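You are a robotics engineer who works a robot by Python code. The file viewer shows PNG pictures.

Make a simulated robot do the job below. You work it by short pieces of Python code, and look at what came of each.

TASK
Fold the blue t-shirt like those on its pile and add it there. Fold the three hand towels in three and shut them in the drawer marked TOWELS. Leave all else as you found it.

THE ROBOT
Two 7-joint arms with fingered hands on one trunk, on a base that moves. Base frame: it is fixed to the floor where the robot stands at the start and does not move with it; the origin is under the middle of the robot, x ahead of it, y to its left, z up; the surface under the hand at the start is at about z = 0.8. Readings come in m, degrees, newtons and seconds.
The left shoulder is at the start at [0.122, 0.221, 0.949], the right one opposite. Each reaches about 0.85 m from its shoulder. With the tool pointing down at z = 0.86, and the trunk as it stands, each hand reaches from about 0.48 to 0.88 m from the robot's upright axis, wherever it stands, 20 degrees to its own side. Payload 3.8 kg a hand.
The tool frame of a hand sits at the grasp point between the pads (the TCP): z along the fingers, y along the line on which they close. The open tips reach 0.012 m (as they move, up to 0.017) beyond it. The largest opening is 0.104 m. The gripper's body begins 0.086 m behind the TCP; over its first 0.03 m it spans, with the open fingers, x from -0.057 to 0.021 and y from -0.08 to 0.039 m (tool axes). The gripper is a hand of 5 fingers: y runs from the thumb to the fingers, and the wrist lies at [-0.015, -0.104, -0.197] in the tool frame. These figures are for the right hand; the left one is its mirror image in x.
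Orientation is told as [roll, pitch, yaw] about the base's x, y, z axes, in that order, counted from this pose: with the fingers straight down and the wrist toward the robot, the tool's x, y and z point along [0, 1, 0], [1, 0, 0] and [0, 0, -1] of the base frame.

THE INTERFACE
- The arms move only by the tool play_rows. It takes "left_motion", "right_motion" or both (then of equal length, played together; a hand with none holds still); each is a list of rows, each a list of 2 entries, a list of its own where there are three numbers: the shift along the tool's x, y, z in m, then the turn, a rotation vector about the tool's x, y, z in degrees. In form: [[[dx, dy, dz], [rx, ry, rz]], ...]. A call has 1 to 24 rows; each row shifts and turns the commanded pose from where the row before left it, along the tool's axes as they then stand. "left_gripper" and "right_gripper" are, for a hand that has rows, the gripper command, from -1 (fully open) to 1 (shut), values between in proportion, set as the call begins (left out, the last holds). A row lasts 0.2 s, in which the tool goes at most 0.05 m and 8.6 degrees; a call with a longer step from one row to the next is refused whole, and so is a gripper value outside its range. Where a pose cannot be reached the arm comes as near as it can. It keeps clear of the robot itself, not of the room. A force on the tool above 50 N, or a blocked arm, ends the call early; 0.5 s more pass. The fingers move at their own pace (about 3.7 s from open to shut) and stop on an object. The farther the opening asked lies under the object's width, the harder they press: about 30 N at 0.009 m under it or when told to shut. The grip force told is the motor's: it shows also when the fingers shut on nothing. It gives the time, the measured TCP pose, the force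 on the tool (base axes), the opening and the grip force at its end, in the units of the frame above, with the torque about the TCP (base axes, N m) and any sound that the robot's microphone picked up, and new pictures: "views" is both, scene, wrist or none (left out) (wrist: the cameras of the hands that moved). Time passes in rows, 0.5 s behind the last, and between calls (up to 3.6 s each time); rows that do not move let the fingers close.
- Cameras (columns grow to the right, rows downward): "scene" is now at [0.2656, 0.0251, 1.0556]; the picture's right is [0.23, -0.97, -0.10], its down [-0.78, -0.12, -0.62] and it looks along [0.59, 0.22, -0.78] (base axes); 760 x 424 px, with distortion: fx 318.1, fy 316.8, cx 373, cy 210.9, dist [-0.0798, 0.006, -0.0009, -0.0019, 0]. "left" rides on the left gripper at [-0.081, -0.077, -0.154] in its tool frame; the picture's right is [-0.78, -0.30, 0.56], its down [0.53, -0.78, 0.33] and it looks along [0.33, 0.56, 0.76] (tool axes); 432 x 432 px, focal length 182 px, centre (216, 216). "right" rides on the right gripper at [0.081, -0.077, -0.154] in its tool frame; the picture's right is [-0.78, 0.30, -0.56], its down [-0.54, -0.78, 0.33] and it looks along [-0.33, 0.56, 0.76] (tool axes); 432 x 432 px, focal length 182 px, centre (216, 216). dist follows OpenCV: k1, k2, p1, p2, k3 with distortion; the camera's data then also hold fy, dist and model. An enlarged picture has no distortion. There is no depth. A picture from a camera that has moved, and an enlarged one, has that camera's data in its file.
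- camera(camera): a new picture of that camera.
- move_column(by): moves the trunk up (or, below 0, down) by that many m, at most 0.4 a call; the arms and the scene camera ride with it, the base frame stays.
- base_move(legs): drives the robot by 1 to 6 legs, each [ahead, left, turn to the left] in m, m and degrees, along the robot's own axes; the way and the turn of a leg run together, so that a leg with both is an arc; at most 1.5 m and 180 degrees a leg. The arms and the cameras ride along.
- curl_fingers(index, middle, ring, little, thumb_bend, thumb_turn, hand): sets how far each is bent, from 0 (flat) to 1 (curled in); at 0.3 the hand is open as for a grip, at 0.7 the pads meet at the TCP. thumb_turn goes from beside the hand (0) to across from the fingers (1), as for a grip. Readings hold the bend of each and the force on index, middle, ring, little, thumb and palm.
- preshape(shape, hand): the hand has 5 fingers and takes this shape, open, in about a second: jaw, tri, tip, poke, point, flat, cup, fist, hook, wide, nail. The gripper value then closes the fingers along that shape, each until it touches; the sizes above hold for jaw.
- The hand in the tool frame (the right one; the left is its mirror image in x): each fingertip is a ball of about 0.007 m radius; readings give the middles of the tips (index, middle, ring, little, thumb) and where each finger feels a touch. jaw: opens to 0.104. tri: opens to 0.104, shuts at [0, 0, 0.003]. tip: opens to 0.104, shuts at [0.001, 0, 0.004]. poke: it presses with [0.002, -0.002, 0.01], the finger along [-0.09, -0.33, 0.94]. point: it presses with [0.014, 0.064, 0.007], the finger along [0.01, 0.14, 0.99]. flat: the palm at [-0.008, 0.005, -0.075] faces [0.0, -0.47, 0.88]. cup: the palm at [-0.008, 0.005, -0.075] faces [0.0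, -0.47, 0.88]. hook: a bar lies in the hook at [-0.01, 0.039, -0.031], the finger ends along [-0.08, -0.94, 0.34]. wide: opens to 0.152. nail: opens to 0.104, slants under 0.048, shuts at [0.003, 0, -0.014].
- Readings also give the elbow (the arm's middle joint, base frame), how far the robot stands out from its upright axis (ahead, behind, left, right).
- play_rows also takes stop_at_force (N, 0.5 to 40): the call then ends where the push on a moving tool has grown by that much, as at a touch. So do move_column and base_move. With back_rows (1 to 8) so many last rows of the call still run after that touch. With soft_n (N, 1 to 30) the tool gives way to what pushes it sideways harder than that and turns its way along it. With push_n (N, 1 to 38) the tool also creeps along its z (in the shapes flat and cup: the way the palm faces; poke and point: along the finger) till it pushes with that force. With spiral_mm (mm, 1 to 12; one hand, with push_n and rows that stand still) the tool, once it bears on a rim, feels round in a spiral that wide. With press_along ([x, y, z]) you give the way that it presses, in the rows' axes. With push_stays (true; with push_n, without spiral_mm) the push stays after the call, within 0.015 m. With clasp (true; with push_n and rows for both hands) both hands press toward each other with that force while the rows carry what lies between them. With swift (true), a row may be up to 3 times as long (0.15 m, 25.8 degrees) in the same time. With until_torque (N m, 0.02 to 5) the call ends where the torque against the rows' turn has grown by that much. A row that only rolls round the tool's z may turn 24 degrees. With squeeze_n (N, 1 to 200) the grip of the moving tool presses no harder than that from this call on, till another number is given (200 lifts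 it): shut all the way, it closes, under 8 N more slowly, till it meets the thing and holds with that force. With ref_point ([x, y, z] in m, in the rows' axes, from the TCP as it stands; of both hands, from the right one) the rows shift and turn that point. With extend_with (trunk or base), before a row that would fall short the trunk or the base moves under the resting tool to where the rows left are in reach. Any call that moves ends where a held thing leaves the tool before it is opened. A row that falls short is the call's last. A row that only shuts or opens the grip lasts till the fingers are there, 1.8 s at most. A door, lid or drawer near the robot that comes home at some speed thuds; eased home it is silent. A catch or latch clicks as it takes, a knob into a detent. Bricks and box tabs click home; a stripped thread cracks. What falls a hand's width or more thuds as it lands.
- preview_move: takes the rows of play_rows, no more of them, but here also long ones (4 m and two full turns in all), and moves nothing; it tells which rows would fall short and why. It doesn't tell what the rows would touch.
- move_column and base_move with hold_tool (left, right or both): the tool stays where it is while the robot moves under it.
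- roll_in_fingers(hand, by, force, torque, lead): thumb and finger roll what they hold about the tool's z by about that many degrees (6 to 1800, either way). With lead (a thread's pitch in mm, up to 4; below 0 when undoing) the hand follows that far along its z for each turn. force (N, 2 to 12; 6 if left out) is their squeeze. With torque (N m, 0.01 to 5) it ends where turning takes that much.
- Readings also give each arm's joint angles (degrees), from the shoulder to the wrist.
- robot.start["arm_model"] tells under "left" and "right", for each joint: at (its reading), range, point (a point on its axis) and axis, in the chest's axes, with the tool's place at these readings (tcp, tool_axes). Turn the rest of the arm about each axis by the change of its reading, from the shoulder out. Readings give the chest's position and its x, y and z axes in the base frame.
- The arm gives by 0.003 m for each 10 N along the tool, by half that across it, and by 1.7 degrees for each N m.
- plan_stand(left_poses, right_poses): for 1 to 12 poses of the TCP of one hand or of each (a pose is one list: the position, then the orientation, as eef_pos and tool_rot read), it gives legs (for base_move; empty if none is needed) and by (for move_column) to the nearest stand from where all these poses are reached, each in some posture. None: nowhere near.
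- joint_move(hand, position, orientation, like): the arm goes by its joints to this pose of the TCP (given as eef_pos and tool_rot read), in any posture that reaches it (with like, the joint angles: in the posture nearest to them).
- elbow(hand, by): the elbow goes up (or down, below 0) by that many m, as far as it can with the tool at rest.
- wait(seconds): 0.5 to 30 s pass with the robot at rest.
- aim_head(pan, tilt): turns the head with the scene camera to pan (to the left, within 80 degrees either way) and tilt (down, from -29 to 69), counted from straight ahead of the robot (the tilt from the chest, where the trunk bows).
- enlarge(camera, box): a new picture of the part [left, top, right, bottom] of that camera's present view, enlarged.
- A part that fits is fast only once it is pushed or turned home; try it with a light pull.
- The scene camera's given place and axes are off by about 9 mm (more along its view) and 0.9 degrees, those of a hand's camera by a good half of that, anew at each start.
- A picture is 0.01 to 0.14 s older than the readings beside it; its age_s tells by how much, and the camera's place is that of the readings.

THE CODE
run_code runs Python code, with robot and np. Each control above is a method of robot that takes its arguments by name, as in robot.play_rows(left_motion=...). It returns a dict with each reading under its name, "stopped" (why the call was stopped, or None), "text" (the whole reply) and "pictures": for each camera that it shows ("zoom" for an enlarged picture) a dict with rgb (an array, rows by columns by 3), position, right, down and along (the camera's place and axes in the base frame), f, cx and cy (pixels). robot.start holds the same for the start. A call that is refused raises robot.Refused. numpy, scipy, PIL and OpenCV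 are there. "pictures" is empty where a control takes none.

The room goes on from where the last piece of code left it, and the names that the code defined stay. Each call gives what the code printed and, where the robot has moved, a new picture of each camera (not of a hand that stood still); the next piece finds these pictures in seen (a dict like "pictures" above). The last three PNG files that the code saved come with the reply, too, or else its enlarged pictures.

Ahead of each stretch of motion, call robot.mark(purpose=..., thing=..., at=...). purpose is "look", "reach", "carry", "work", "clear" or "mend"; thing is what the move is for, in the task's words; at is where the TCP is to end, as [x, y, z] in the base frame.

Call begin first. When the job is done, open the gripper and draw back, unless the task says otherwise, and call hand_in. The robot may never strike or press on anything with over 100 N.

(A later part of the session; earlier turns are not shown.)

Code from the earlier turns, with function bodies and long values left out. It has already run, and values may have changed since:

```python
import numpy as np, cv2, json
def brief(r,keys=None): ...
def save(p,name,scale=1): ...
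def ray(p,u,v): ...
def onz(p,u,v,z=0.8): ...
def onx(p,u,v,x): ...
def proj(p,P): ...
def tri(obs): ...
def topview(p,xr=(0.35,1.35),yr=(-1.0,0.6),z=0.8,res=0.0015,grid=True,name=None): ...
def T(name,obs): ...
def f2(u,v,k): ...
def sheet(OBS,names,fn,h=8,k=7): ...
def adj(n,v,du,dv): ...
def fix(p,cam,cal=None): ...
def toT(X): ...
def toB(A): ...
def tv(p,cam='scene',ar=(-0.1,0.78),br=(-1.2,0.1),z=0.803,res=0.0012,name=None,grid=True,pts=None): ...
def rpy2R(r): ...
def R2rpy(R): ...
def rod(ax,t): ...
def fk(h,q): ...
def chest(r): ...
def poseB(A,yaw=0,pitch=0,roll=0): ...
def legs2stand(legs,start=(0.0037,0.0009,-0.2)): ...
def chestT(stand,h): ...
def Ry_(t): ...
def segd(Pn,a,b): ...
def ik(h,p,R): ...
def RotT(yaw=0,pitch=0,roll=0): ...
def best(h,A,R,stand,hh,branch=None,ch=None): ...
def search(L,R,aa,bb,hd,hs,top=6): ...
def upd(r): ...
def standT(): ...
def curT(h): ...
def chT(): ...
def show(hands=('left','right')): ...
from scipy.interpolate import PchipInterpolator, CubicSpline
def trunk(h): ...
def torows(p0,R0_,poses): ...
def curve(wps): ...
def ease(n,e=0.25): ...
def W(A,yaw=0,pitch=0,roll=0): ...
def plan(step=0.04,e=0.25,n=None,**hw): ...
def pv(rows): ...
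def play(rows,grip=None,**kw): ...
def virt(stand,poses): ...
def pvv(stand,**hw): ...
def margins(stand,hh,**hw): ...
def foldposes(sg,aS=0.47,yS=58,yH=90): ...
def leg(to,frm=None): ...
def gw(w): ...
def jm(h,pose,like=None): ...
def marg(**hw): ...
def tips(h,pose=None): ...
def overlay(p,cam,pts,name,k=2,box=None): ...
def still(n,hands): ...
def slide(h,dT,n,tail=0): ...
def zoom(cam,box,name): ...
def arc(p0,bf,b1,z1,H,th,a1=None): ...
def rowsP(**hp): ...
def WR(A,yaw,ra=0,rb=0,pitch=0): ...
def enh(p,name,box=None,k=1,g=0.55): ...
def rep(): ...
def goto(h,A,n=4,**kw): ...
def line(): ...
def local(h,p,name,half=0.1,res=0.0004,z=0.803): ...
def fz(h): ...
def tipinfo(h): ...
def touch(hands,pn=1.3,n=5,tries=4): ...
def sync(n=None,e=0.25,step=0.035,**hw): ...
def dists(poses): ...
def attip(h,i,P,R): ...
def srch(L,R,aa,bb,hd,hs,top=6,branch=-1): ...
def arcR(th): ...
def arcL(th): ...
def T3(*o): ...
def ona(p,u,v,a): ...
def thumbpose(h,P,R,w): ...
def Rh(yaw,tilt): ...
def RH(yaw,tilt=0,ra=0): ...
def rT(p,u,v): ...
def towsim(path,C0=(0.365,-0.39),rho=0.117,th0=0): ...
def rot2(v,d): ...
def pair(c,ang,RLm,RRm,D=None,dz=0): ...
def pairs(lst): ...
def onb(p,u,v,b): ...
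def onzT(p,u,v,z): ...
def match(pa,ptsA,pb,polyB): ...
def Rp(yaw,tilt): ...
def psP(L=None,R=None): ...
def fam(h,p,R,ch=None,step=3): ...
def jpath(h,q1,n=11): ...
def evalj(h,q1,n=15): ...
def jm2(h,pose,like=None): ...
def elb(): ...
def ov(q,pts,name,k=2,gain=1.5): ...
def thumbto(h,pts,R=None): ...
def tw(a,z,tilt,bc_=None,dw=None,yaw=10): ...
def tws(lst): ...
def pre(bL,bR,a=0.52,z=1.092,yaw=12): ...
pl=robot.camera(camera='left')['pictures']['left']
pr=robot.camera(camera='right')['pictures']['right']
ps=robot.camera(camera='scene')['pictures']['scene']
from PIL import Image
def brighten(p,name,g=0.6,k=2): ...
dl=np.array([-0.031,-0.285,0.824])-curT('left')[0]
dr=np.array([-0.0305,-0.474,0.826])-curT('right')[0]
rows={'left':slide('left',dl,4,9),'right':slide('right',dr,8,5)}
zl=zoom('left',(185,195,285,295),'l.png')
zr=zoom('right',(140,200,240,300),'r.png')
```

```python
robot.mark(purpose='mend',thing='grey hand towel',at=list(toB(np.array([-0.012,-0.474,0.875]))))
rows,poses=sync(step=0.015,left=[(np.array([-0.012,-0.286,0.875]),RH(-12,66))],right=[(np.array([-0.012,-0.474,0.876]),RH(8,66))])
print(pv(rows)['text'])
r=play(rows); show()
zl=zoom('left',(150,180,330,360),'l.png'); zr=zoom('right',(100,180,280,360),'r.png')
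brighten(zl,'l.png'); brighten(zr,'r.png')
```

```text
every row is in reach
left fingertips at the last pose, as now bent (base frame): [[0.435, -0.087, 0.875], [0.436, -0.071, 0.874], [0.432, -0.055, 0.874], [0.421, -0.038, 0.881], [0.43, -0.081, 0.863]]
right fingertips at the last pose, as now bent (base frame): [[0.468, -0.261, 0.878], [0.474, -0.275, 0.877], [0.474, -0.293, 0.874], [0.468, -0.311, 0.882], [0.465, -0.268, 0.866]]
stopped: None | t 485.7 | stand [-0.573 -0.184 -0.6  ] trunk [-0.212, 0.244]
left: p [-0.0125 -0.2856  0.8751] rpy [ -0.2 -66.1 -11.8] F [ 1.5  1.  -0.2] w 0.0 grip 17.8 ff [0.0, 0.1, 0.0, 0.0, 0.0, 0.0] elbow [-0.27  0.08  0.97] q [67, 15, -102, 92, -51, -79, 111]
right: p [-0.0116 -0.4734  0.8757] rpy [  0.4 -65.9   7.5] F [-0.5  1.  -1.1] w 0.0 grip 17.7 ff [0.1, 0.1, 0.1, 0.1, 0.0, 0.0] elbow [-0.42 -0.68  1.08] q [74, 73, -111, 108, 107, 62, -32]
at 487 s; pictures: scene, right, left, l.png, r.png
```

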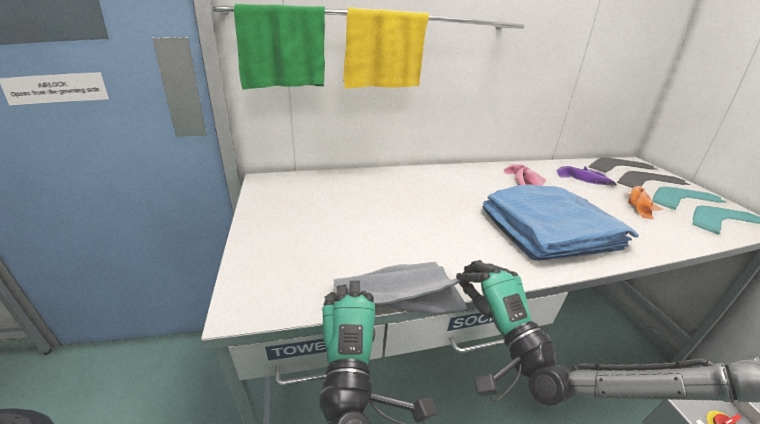

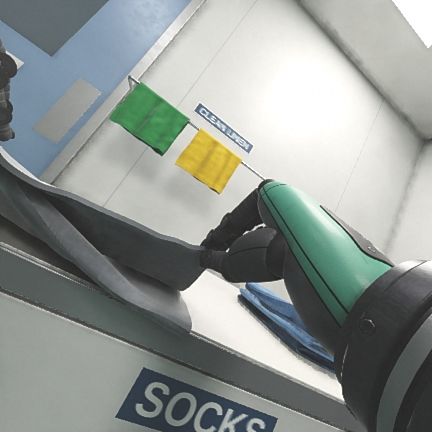

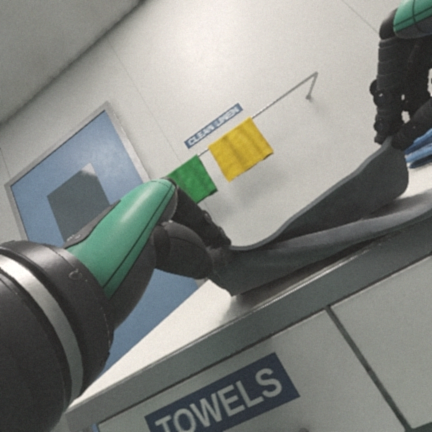

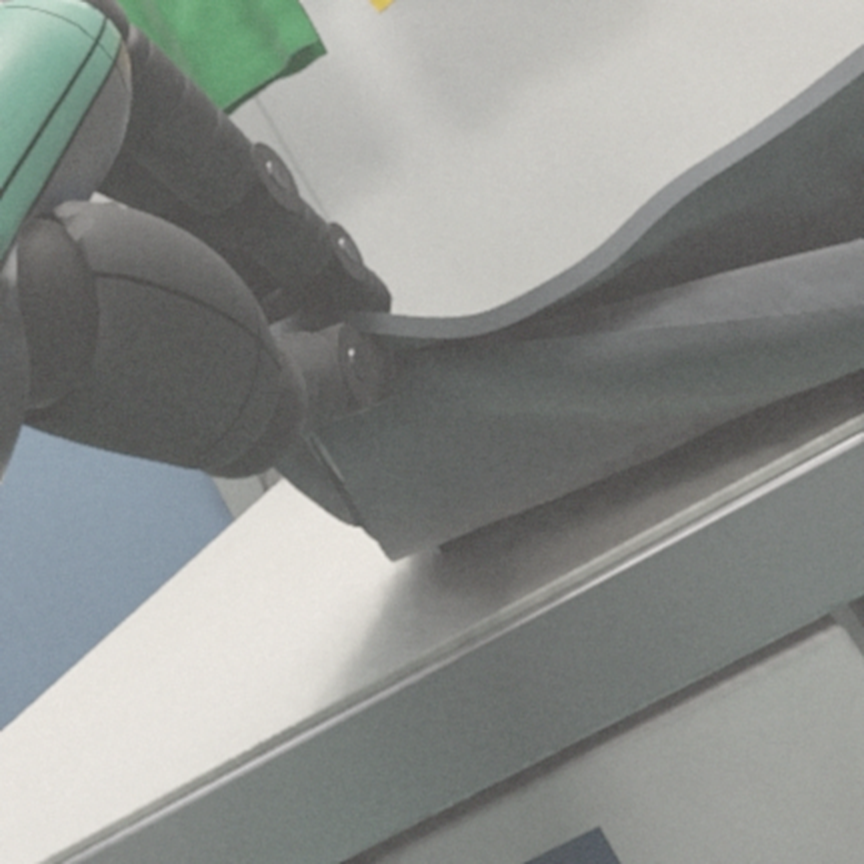

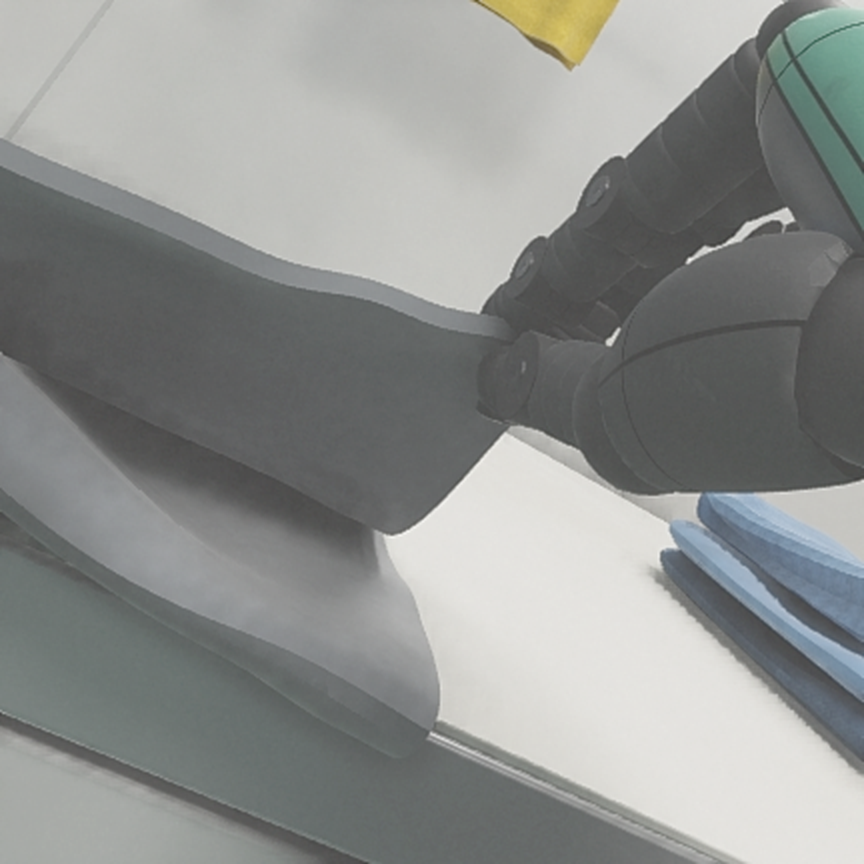

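```python
robot.mark(purpose='mend',thing='grey hand towel',at=list(toB(np.array([-0.012,-0.286,0.881]))))
rows={'left':slide('left',np.array([0.0,0,0.006]),3,3)}
r=play(rows,grip={'left':gw(0.016)}); show(('left',))
zl=zoom('left',(150,180,330,360),'l.png'); zr=zoom('right',(0,90,160,250),'r.png')
brighten(zl,'l.png'); brighten(zr,'r.png')
```

```text
stopped: None | t 488.4 | stand [-0.573 -0.184 -0.6  ] trunk [-0.212, 0.244]
left: p [-0.0121 -0.2851  0.8809] rpy [ -0.2 -66.1 -11.8] F [1.4 1.  0.1] w 0.0156 grip 0.0 ff [0.0, 0.1, 0.0, 0.0, 0.0, 0.1] elbow [-0.27  0.08  0.97] q [67, 15, -102, 92, -50, -79, 110]
at 489 s; pictures: scene, left, l.png, r.png
```

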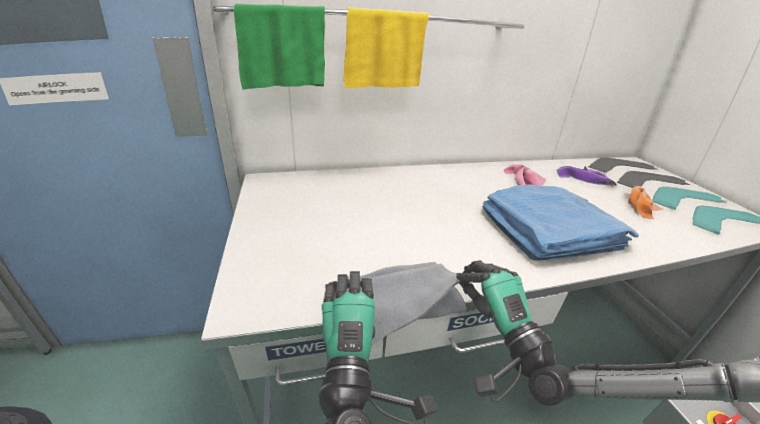

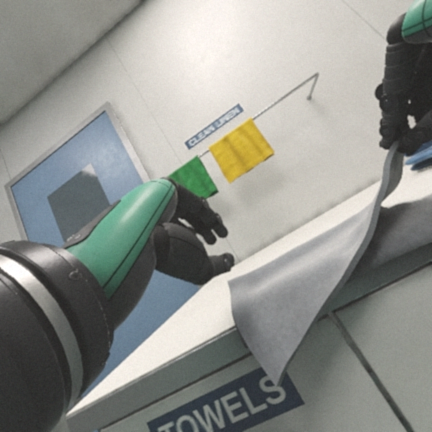

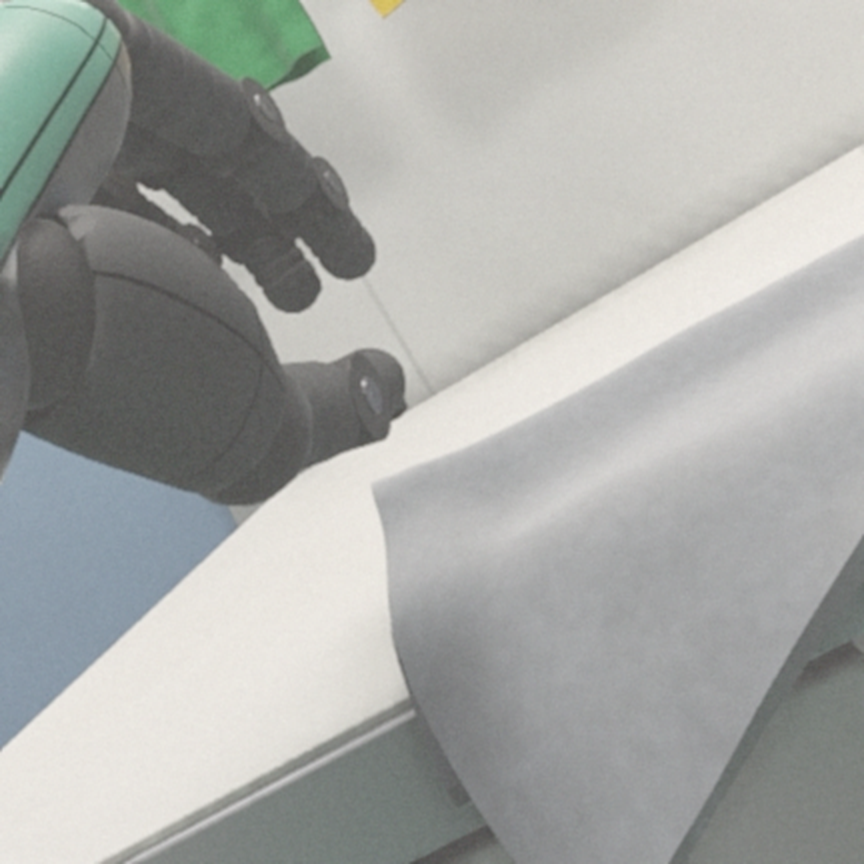

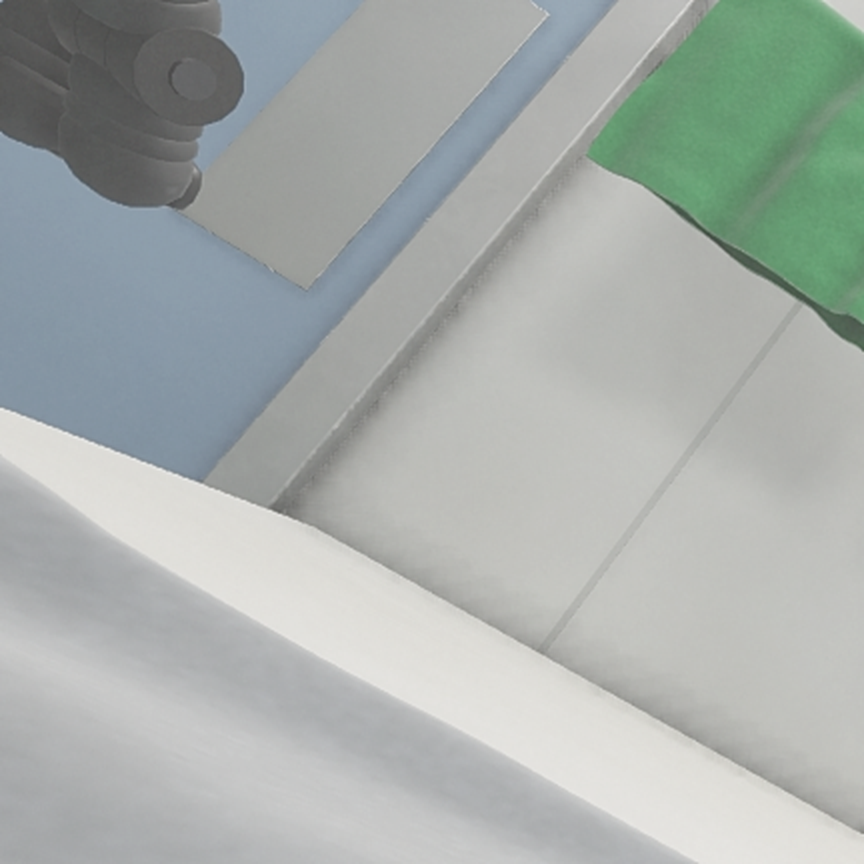

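```python
zl=zoom('left',(200,130,432,400),'l.png'); zr=zoom('right',(0,170,240,410),'r.png'); zs=zoom('scene',(310,250,490,360),'s.png')
print(zl['rgb'].shape,zr['rgb'].shape,zs['rgb'].shape)
brighten(zl,'l.png',0.7); brighten(zr,'r.png',0.7); brighten(zs,'s.png',0.9,1.5)
```

```text
(432, 432, 3) (432, 432, 3) (422, 760, 3)
at 494 s; pictures: l.png, r.png, s.png
```

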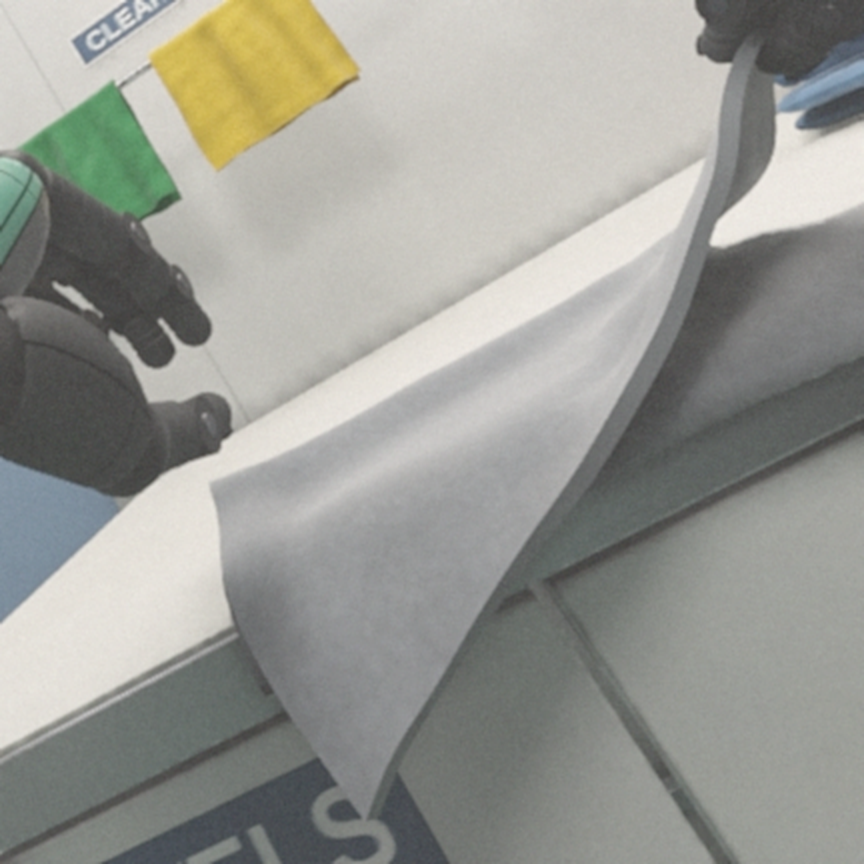

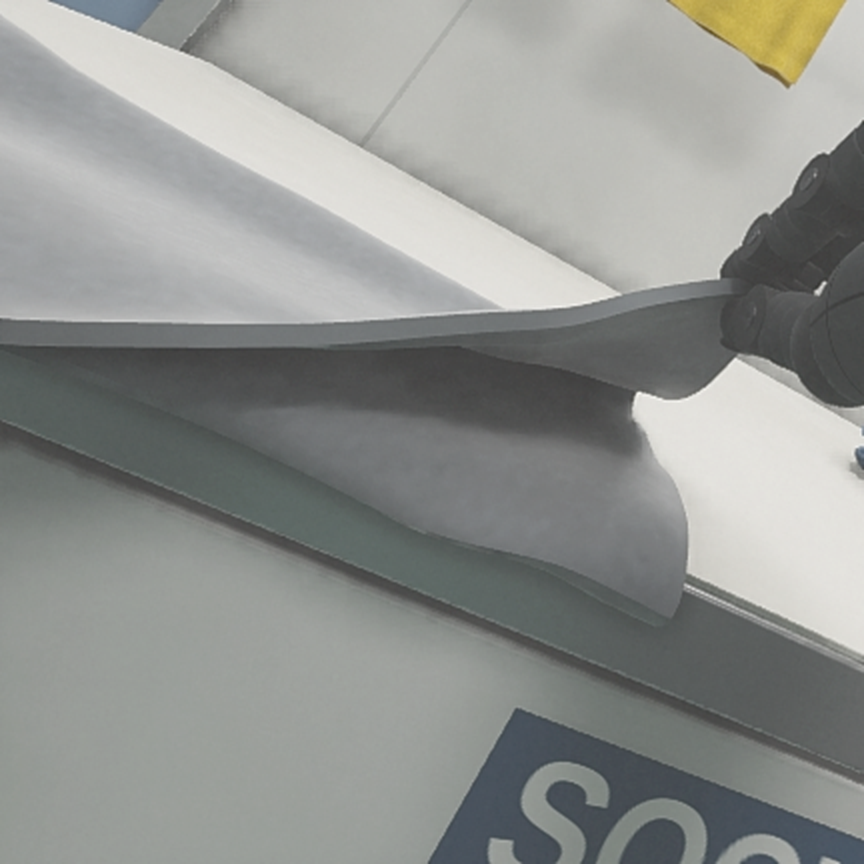

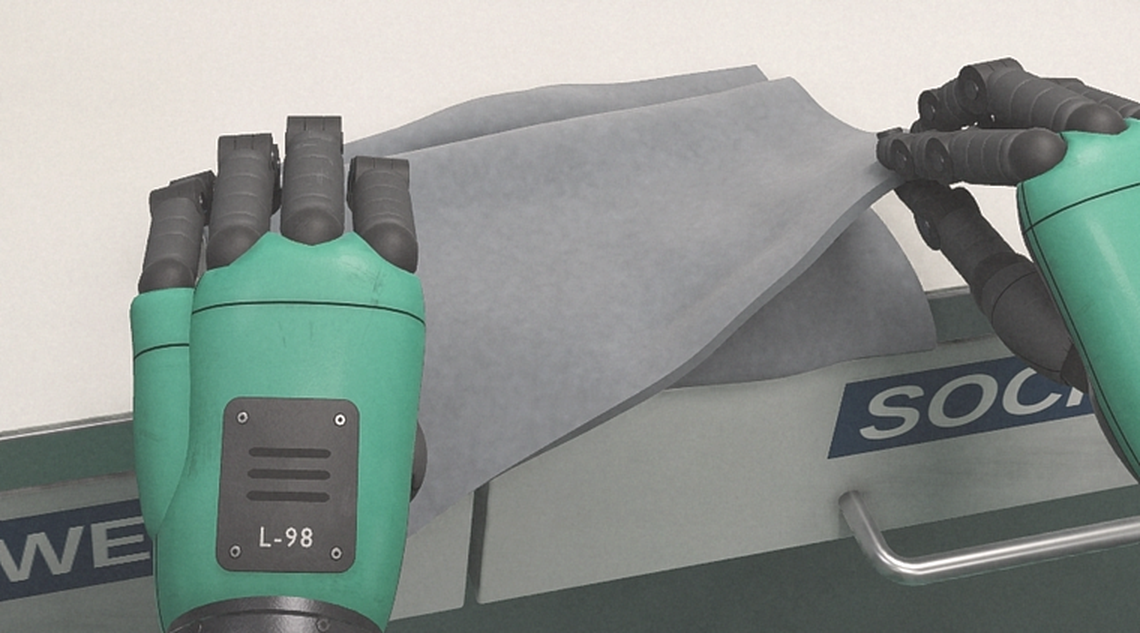

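```python
A=np.array([(368,818),(390,765),(420,715),(480,615),(530,540),(580,462),(640,350),(690,230),(718,130)])/2
B=np.array([(340,580),(410,535),(480,485),(560,437),(660,382),(740,305),(830,225),(890,172)])/1.5
C=np.array([(-300,315),(0,320),(200,322),(400,318),(560,308),(650,287),(735,278)])/2
zs_=fix(zs,'scene'); zl_=fix(zl,'left'); zr_=fix(zr,'right')
print(match(zl_,A,zs_,B)); print(match(zl_,A,zr_,C))
for u,v in [(212,483),(225,580),(240,630),(300,730),(368,818)]: print([ona(zl_,u/2,v/2,a) for a in(-0.06,-0.04,-0.02,0.0,0.05)])
```

```text
[184. 409.] [231. 384.] (array([-0.055 , -0.2775,  0.7709]), [0.0002, 0.0002])
[195.  382.5] [252. 370.] (array([-0.0549, -0.2878,  0.7783]), [0.0001, 0.0001])
[210.  357.5] [273. 357.] (array([-0.0529, -0.2987,  0.7832]), [0.0001, 0.0001])
[240.  307.5] [316. 326.] (array([-0.0467, -0.3214,  0.7925]), [0.0001, 0.0001])
[265. 270.] [351. 305.] (array([-0.0433, -0.3401,  0.8001]), [0.0001, 0.0001])
[290. 231.] [390. 282.] (array([-0.0407, -0.36  ,  0.8089]), [0.0002, 0.0002])
[320. 175.] [442. 253.] (array([-0.0398, -0.386 ,  0.8238]), [0.0002, 0.0002])
[345. 115.] [496. 201.] (array([-0.0267, -0.4179,  0.8397]), [0.0, 0.0])
[359.  65.] [541. 161.] (array([-0.0207, -0.4421,  0.8572]), [0.0, 0.0])
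None
[184. 409.] [-150.  158.] (array([ 0.0261, -0.2564,  0.7323]), [0.0119, 0.0119])
[195.  382.5] [-150.  158.] (array([ 0.0074, -0.2738,  0.7486]), [0.0067, 0.0067])
[210.  357.5] [-150.  158.] (array([-0.0167, -0.2928,  0.7663]), [0.0029, 0.0029])
[240.  307.5] [-88. 159.] (array([-0.0357, -0.3212,  0.7873]), [0.0, 0.0])
[265. 270.] [ -6. 160.] (array([-0.036 , -0.341 ,  0.7972]), [0.0001, 0.0001])
[290. 231.] [ 67. 161.] (array([-0.0369, -0.3608,  0.8076]), [0.0001, 0.0001])
[320. 175.] [162. 160.] (array([-0.0337, -0.3882,  0.8221]), [0.0001, 0.0001])
[345. 115.] [257. 155.] (array([-0.0232, -0.4198,  0.8391]), [0.0001, 0.0001])
[359.  65.] [319. 145.] (array([-0.0178, -0.444 ,  0.8572]), [0.0001, 0.0001])
None
[array([-0.06  , -0.2852,  0.8478]), array([-0.04  , -0.2798,  0.8454]), array([-0.02  , -0.2744,  0.843 ]), array([ 0.    , -0.269 ,  0.8405]), array([ 0.05  , -0.2554,  0.8345])]
[array([-0.06  , -0.2767,  0.828 ]), array([-0.04  , -0.27  ,  0.8227]), array([-0.02  , -0.2634,  0.8174]), array([ 0.    , -0.2567,  0.8122]), array([ 0.05  , -0.2401,  0.799 ])]
[array([-0.06  , -0.2741,  0.8173]), array([-0.04  , -0.2671,  0.8105]), array([-0.02  , -0.2601,  0.8037]), array([ 0.    , -0.2531,  0.7969]), array([ 0.05  , -0.2356,  0.7798])]
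[array([-0.06  , -0.2753,  0.7942]), array([-0.04  , -0.2685,  0.7841]), array([-0.02  , -0.2616,  0.774 ]), array([ 0.    , -0.2548,  0.7639]), array([ 0.05  , -0.2377,  0.7386])]
[array([-0.06  , -0.2792,  0.7742]), array([-0.04  , -0.2729,  0.7613]), array([-0.02  , -0.2666,  0.7483]), array([ 0.    , -0.2603,  0.7353]), array([ 0.05  , -0.2446,  0.7029])]
at 494 s; pictures: none, as the robot has not moved
```

```python
R68=RH(-12,68); wv=0.085
wp=[thumbpose('left',(-0.058,-0.288,0.852),R68,0.035),thumbpose('left',(-0.084,-0.291,0.805),R68,0.055),thumbpose('left',(-0.084,-0.292,0.762),R68,0.073),thumbpose('left',(-0.066,-0.292,0.745),R68,wv),thumbpose('left',(-0.046,-0.292,0.746),R68,wv)]
rows,poses=sync(n=16,left=wp)
print(len(rows['left'])); print(pv(rows)['text']); print([np.round(p,3) for p,R in poses['left']])
```

```text
16
every row is in reach
left fingertips at the last pose, as now bent (base frame): [[0.424, -0.102, 0.805], [0.424, -0.085, 0.806], [0.421, -0.068, 0.807], [0.411, -0.053, 0.813], [0.411, -0.095, 0.777]]
[array([-0.017, -0.286,  0.881]), array([-0.025, -0.286,  0.88 ]), array([-0.034, -0.287,  0.88 ]), array([-0.045, -0.289,  0.878]), array([-0.054, -0.29 ,  0.875]), array([-0.062, -0.291,  0.866]), array([-0.07 , -0.292,  0.854]), array([-0.073, -0.293,  0.841]), array([-0.073, -0.294,  0.828]), array([-0.072, -0.294,  0.815]), array([-0.07 , -0.295,  0.804]), array([-0.062, -0.295,  0.796]), array([-0.05 , -0.295,  0.792]), array([-0.041, -0.295,  0.792]), array([-0.034, -0.295,  0.793]), array([-0.03 , -0.295,  0.793])]
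at 498 s; pictures: scene
```

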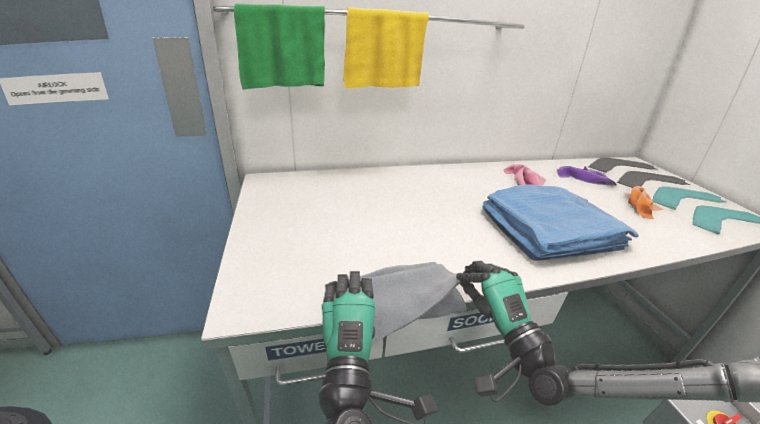

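```python
robot.mark(purpose='mend',thing='grey hand towel',at=list(toB(wp[-1][0])))
r=play(rows,grip={'left':gw(wv)}); show(('left',)); print(np.round(tips('left'),3))
zl=zoom('left',(170,150,370,350),'l.png'); brighten(zl,'l.png',0.7)
```

```text
stopped: None | t 502.6 | stand [-0.573 -0.184 -0.6  ] trunk [-0.212, 0.244]
left: p [-0.0303 -0.2961  0.7932] rpy [ -0.3 -67.8 -11.6] F [1.4 1.6 0.3] w 0.0839 grip 0.0 ff [0.0, 0.0, 0.0, 0.1, 0.0, 0.1] elbow [-0.3   0.04  0.94] q [59, 7, -108, 75, -58, -82, 122]
[[-0.01  -0.307  0.837]
 [-0.006 -0.29   0.837]
 [-0.006 -0.273  0.84 ]
 [-0.018 -0.255  0.846]
 [-0.046 -0.292  0.744]]
at 503 s; pictures: scene, left, l.png
```

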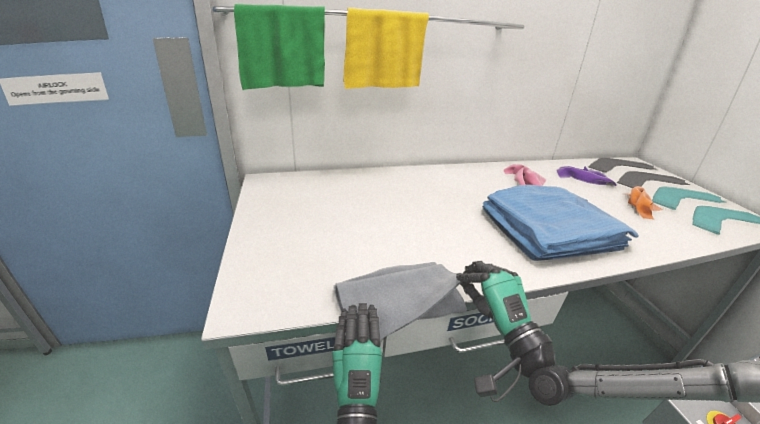

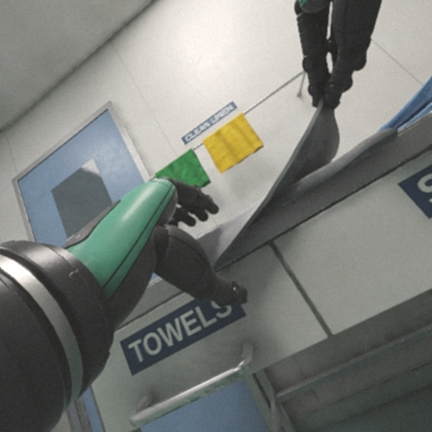

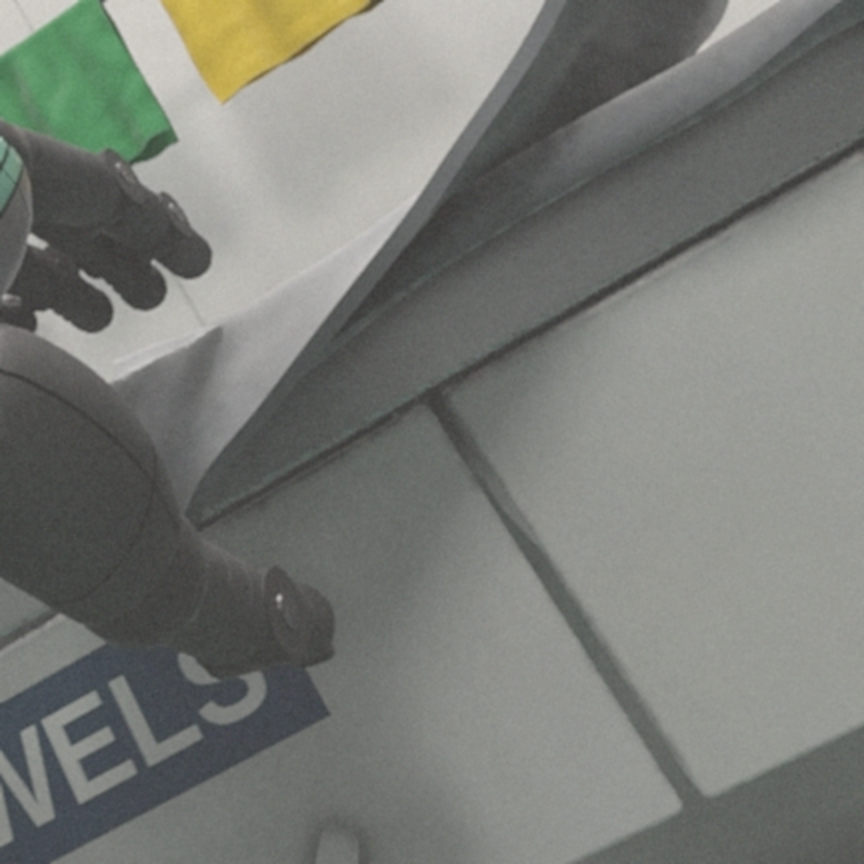

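```python
zl2=fix(zl,'left')
A2=np.array([(186,515),(215,460),(260,408),(310,340),(370,262),(430,178),(500,75)])/2
match(zl2,A2,zl_,np.array([(360,835),(368,818),(390,765),(420,715),(480,615),(530,540),(580,462),(640,350),(690,230),(718,130)])/2)
# fold lower boundary
for u,v in [(340,335),(400,295),(500,235),(600,175),(700,115)]: print([ona(zl2,u/2,v/2,a) for a in(-0.025,-0.01)])
zs=zoom('scene',(310,270,430,360),'s.png'); brighten(zs,'s.png',0.9,1.5)
```

```text
[ 93.  257.5] [190. 395.] (array([-0.0491, -0.2814,  0.7712]), [0.0, 0.0])
[107.5 230. ] [203. 369.] (array([-0.0491, -0.2927,  0.7781]), [0.0001, 0.0001])
[130. 204.] [221. 339.] (array([-0.044 , -0.3062,  0.7831]), [0.0, 0.0])
[155. 170.] [242. 304.] (array([-0.041 , -0.323 ,  0.7905]), [0.0001, 0.0001])
[185. 131.] [268. 265.] (array([-0.0376, -0.3435,  0.799 ]), [0.0002, 0.0002])
[215.  89.] [294. 224.] (array([-0.0346, -0.365 ,  0.8087]), [0.0003, 0.0003])
[250.   37.5] [322. 170.] (array([-0.0278, -0.3928,  0.8223]), [0.0001, 0.0001])
[array([-0.025 , -0.3289,  0.7896]), array([-0.01  , -0.3285,  0.791 ])]
[array([-0.025 , -0.346 ,  0.7904]), array([-0.01  , -0.3469,  0.7919])]
[array([-0.025 , -0.3727,  0.7904]), array([-0.01  , -0.3756,  0.7919])]
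[array([-0.025 , -0.3983,  0.7904]), array([-0.01  , -0.4032,  0.7919])]
[array([-0.025 , -0.4228,  0.7904]), array([-0.01  , -0.4298,  0.7919])]
at 507 s; pictures: s.png
```

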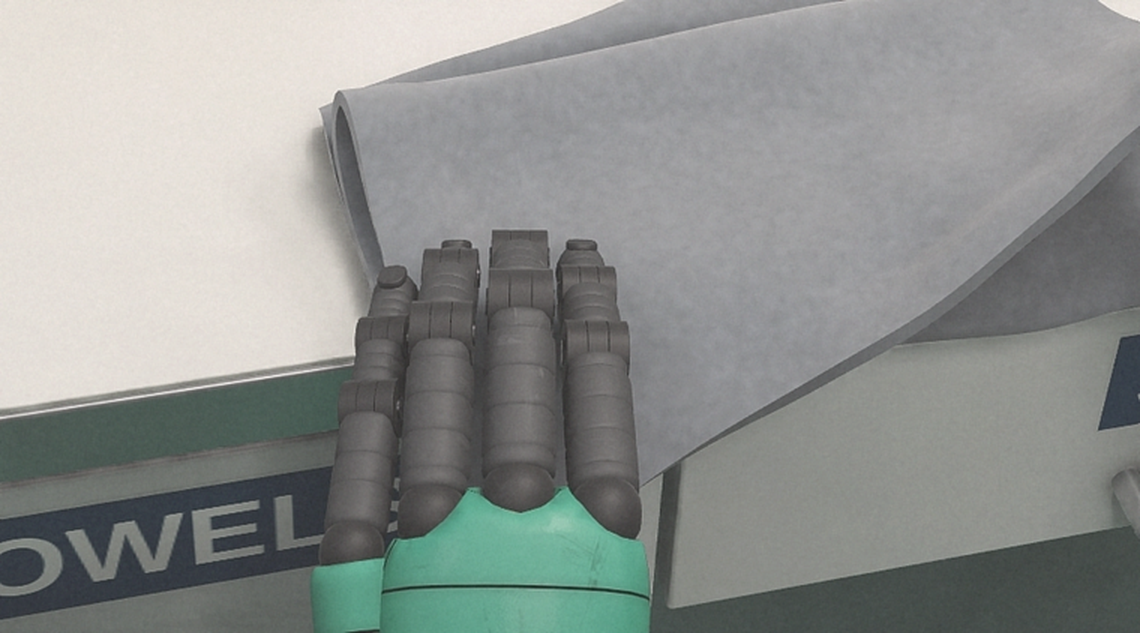

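```python
wp=[thumbpose('left',(-0.040,-0.293,0.763),R68,0.062),thumbpose('left',(-0.040,-0.293,0.781),R68,0.042),thumbpose('left',(-0.044,-0.291,0.800),R68,0.022),thumbpose('left',(-0.046,-0.289,0.815),R68,0.0)]
P=np.array([curT('left')[0]]+[w_[0] for w_ in wp]); f_=PchipInterpolator([0,3,7,10,14],P)
poses=[(f_(min(i+1,14)),R68) for i in range(17)]
rows=rowsP(left=poses)
robot.mark(purpose='mend',thing='grey hand towel',at=list(toB(wp[-1][0])))
r=play(rows,grip={'left':1},squeeze_n=18); show()
zl=zoom('left',(170,170,330,330),'l.png'); brighten(zl,'l.png',0.6)
```

```text
stopped: None | t 511.2 | stand [-0.573 -0.184 -0.6  ] trunk [-0.212, 0.244]
left: p [-0.0456 -0.2891  0.8226] rpy [ -0.2 -68.3 -11.8] F [1.5 1.2 0.1] w 0.0 grip 18.2 ff [0.0, 0.0, 0.1, 0.0, 0.0, 0.0] elbow [-0.29  0.06  0.95] q [61, 11, -107, 85, -58, -84, 116]
right: p [-0.0113 -0.4739  0.8757] rpy [  0.4 -65.9   7.5] F [-0.5 -0.7  0.1] w 0.0 grip 17.7 ff [0.0, 0.0, 0.0, 0.0, 0.1, 0.0] elbow [-0.42 -0.68  1.08] q [74, 73, -111, 108, 107, 62, -32]
at 511 s; pictures: scene, left, l.png
```

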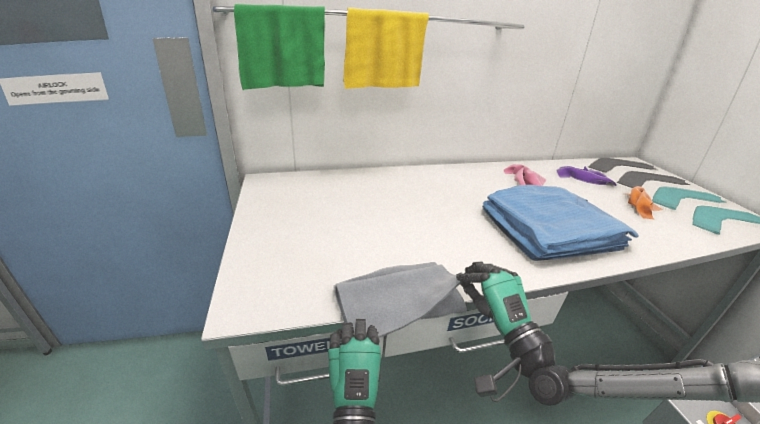

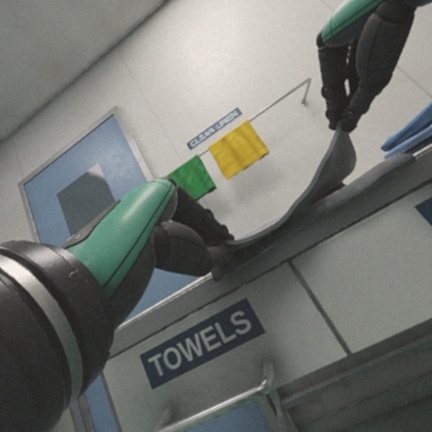

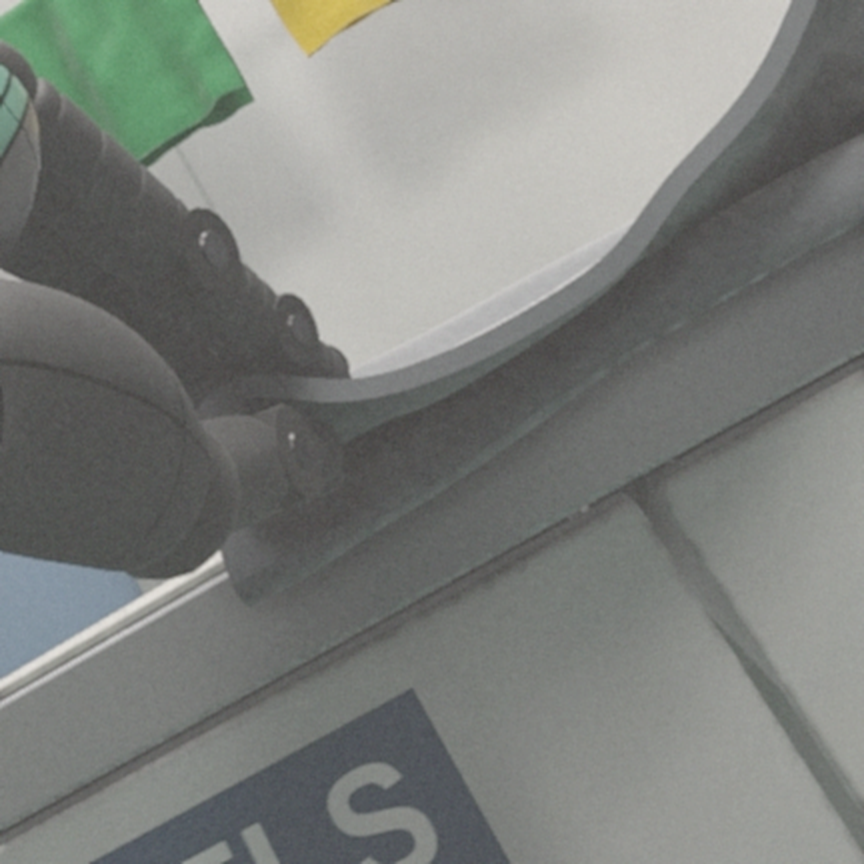

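```python
DW=0.192; bc=-0.185
L,Rr=tws([(0.005,0.895,62,-0.379),(0.055,0.97,54,-0.378),(0.08,1.07,46,-0.372),(0.095,1.18,39,-0.355),(0.12,1.228,35,-0.28),(0.145,1.222,35,bc)])
rows,poses=sync(step=0.025,left=L,right=Rr)
print(len(rows['left'])); print(pv(rows)['text'])
margins(tuple(standT()),0.15,left=L,right=Rr)
a1=0.15;a0=0.025
L2,R2=tws([(a1-0.01,1.19,35),(a1-0.148,1.08,35),(a1-0.008,0.945,30),(a0+0.02,0.85,15)])
margins(tuple(standT()),0.15,left=L2,right=R2)
```

```text
26
every row is in reach
left fingertips at the last pose, as now bent (base frame): [[0.554, 0.129, 1.22], [0.556, 0.149, 1.219], [0.551, 0.166, 1.222], [0.546, 0.182, 1.233], [0.545, 0.138, 1.213]]
right fingertips at the last pose, as now bent (base frame): [[0.587, -0.044, 1.221], [0.592, -0.06, 1.22], [0.594, -0.076, 1.221], [0.595, -0.093, 1.233], [0.581, -0.054, 1.214]]
left [(39, 0.47), (39, 0.47), (40, 0.47), (39, 0.5), (46, 0.52), (57, 0.52)]
right [(53, 0.41), (51, 0.41), (54, 0.41), (69, 0.45), (61, 0.49), (55, 0.52)]
left [(59, 0.5), (29, 0.34), (61, 0.49), (61, 0.44)]
right [(58, 0.5), (30, 0.35), (59, 0.49), (61, 0.45)]
at 511 s; pictures: scene
```

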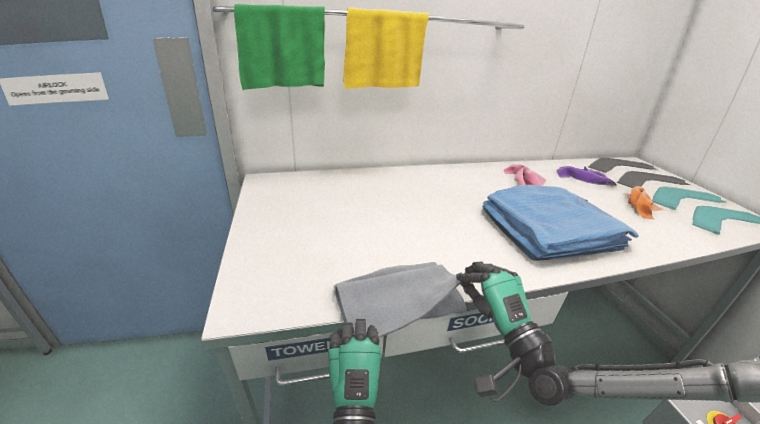

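```python
robot.mark(purpose='carry',thing='grey hand towel',at=list(toB(Rr[-1][0])))
r=play(rows); show()
```

```text
stopped: None | t 520.0 | stand [-0.573 -0.184 -0.6  ] trunk [-0.212, 0.244]
left: p [ 0.1456 -0.0901  1.2222] rpy [  0.2 -34.9 -10.2] F [ 0.3  1.  -0.2] w 0.0 grip 17.3 ff [0.0, 0.1, 0.1, 0.1, 0.0, 0.0] elbow [-0.25  0.16  1.16] q [102, 31, -62, 80, 43, -62, 40]
right: p [ 0.1449 -0.2822  1.2221] rpy [ -0.2 -35.1  10.1] F [-0.5 -0.3  0.1] w 0.0 grip 18.0 ff [0.0, 0.0, 0.0, 0.1, 0.0, 0.1] elbow [-0.23 -0.46  1.08] q [84, 12, -27, 80, 22, -73, 19]
at 520 s; pictures: scene, right, left
```

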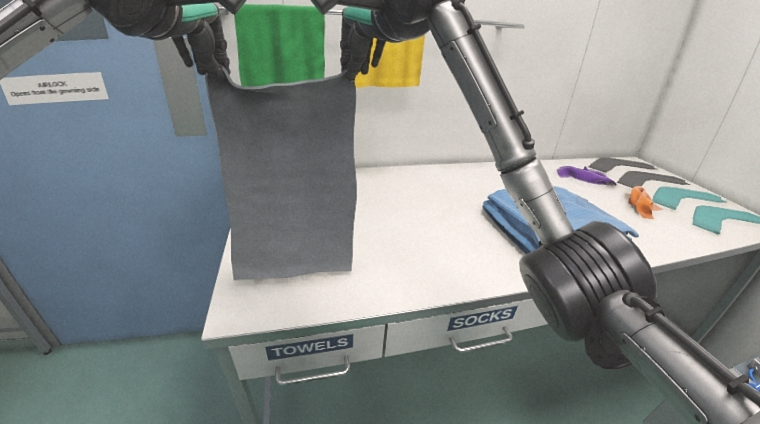

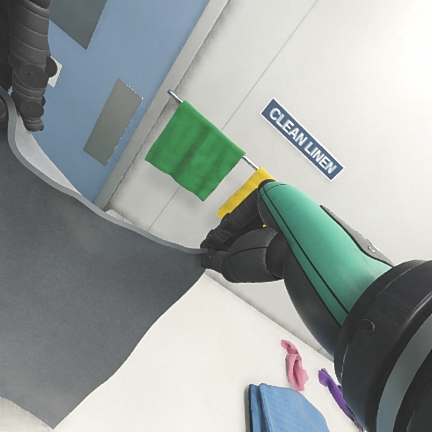

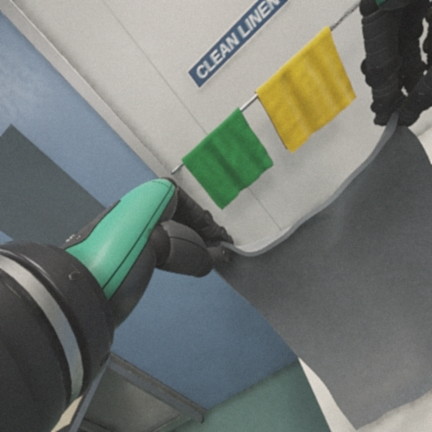

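```python
ps=fix(robot.camera(camera='scene')['pictures']['scene'],'scene'); pl=fix(robot.camera(camera='left')['pictures']['left'],'left'); pr=fix(robot.camera(camera='right')['pictures']['right'],'right')
print('BL',T3((ps,233,279),(pl,357,428)),'BR',T3((ps,352,271),(pr,53,428)))
print([ona(ps,233,279,a) for a in (0.14,0.15,0.16)],[ona(ps,352,271,a) for a in (0.14,0.15,0.16)])
zs=zoom('scene',(180,20,400,140),'s.png'); brighten(zs,'s.png',0.7,1.5)
```

```text
BL (array([ 0.1234, -0.0465,  0.8238]), [0.0032, 0.0032]) BR (array([ 0.1212, -0.2884,  0.812 ]), [0.0023, 0.0023])
[array([ 0.14  , -0.0384,  0.8092]), array([ 0.15  , -0.0355,  0.8005]), array([ 0.16  , -0.0326,  0.7917])] [array([ 0.14  , -0.2942,  0.7949]), array([ 0.15  , -0.2959,  0.7859]), array([ 0.16  , -0.2977,  0.7769])]
at 521 s; pictures: s.png
```

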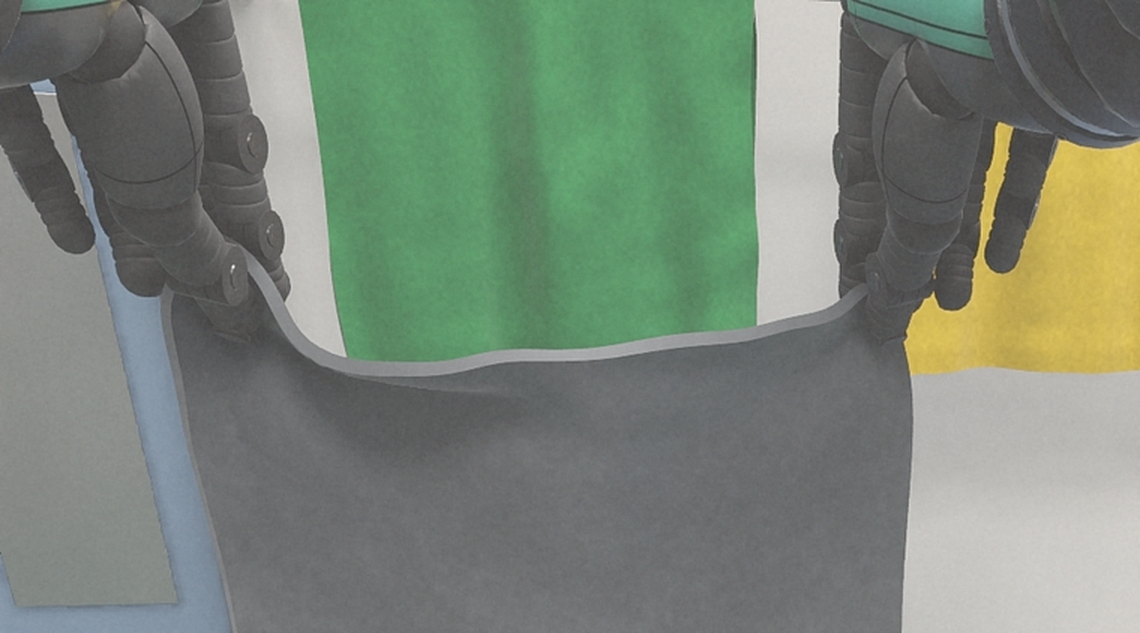

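```python
zs=fix(zoom('scene',(200,230,400,350),'s.png'),'scene'); zl=fix(zoom('left',(290,330,432,432),'l.png'),'left'); zr=fix(zoom('right',(0,330,120,432),'r.png'),'right')
print(zs['rgb'].shape,zl['rgb'].shape,zr['rgb'].shape)
print(onzT(ps,202,339,0.8))
```

```text
(422, 760, 3) (432, 432, 3) (432, 432, 3)
[-0.001 -0.002  0.8  ]
at 521 s; pictures: s.png, l.png, r.png
```

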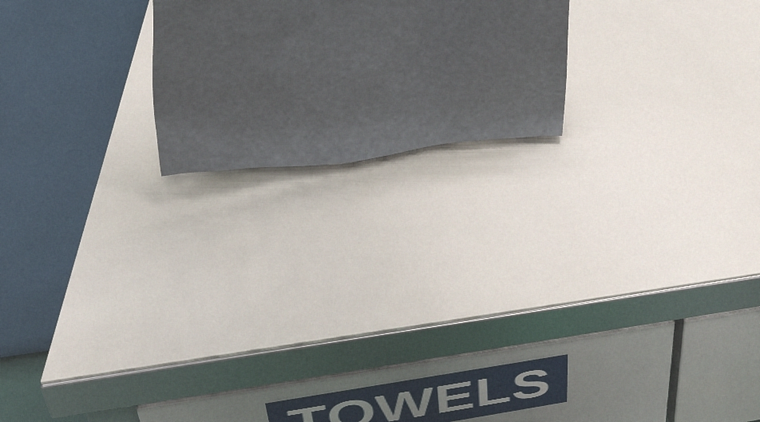

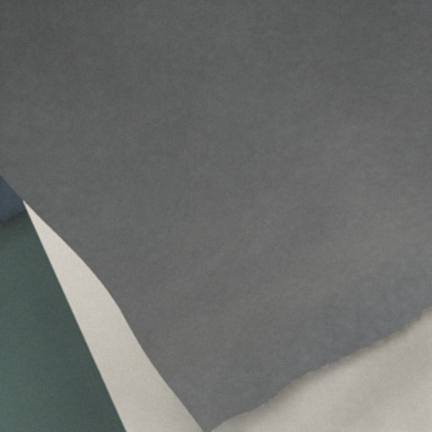

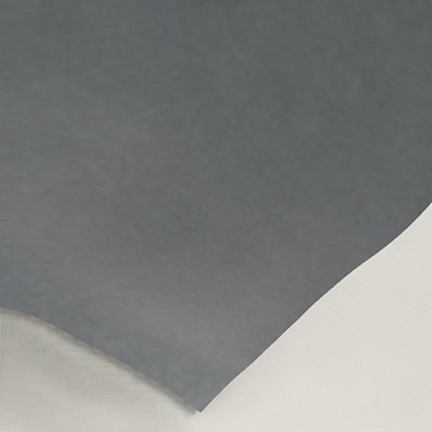

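```python
print('BL',T3((zs,162,175),(zl,207,431)),'BR',T3((zs,562,135),(zr,200,412)))
for u,v in [(162,175),(250,168),(340,164),(440,145),(562,135)]: print([onzT(zs,u,v,z) for z in(0.802,0.81,0.82)])
for u,v in [(200,412),(130,365),(60,325),(0,306)]: print([onzT(zr,u,v,z) for z in(0.802,0.81,0.82)])
for u,v in [(207,431),(300,378),(431,308)]: print([onzT(zl,u,v,z) for z in(0.802,0.81,0.82)])
```

```text
BL (array([ 0.121 , -0.0465,  0.8205]), [0.0013, 0.0013]) BR (array([ 0.1233, -0.2892,  0.8128]), [0.001, 0.001])
[array([ 0.142, -0.039,  0.802]), array([ 0.133, -0.042,  0.81 ]), array([ 0.122, -0.045,  0.82 ])]
[array([ 0.139, -0.092,  0.802]), array([ 0.13 , -0.094,  0.81 ]), array([ 0.119, -0.096,  0.82 ])]
[array([ 0.133, -0.147,  0.802]), array([ 0.124, -0.148,  0.81 ]), array([ 0.113, -0.149,  0.82 ])]
[array([ 0.14 , -0.211,  0.802]), array([ 0.131, -0.211,  0.81 ]), array([ 0.119, -0.211,  0.82 ])]
[array([ 0.135, -0.292,  0.802]), array([ 0.126, -0.291,  0.81 ]), array([ 0.115, -0.289,  0.82 ])]
[array([ 0.127, -0.289,  0.802]), array([ 0.124, -0.289,  0.81 ]), array([ 0.121, -0.287,  0.82 ])]
[array([ 0.131, -0.252,  0.802]), array([ 0.129, -0.251,  0.81 ]), array([ 0.126, -0.251,  0.82 ])]
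[array([ 0.134, -0.216,  0.802]), array([ 0.131, -0.217,  0.81 ]), array([ 0.128, -0.217,  0.82 ])]
[array([ 0.132, -0.191,  0.802]), array([ 0.13 , -0.192,  0.81 ]), array([ 0.127, -0.193,  0.82 ])]
[array([ 0.127, -0.044,  0.802]), array([ 0.124, -0.046,  0.81 ]), array([ 0.121, -0.048,  0.82 ])]
[array([ 0.13 , -0.102,  0.802]), array([ 0.128, -0.103,  0.81 ]), array([ 0.125, -0.103,  0.82 ])]
[array([ 0.134, -0.178,  0.802]), array([ 0.131, -0.177,  0.81 ]), array([ 0.128, -0.176,  0.82 ])]
at 521 s; pictures: none, as the robot has not moved
```

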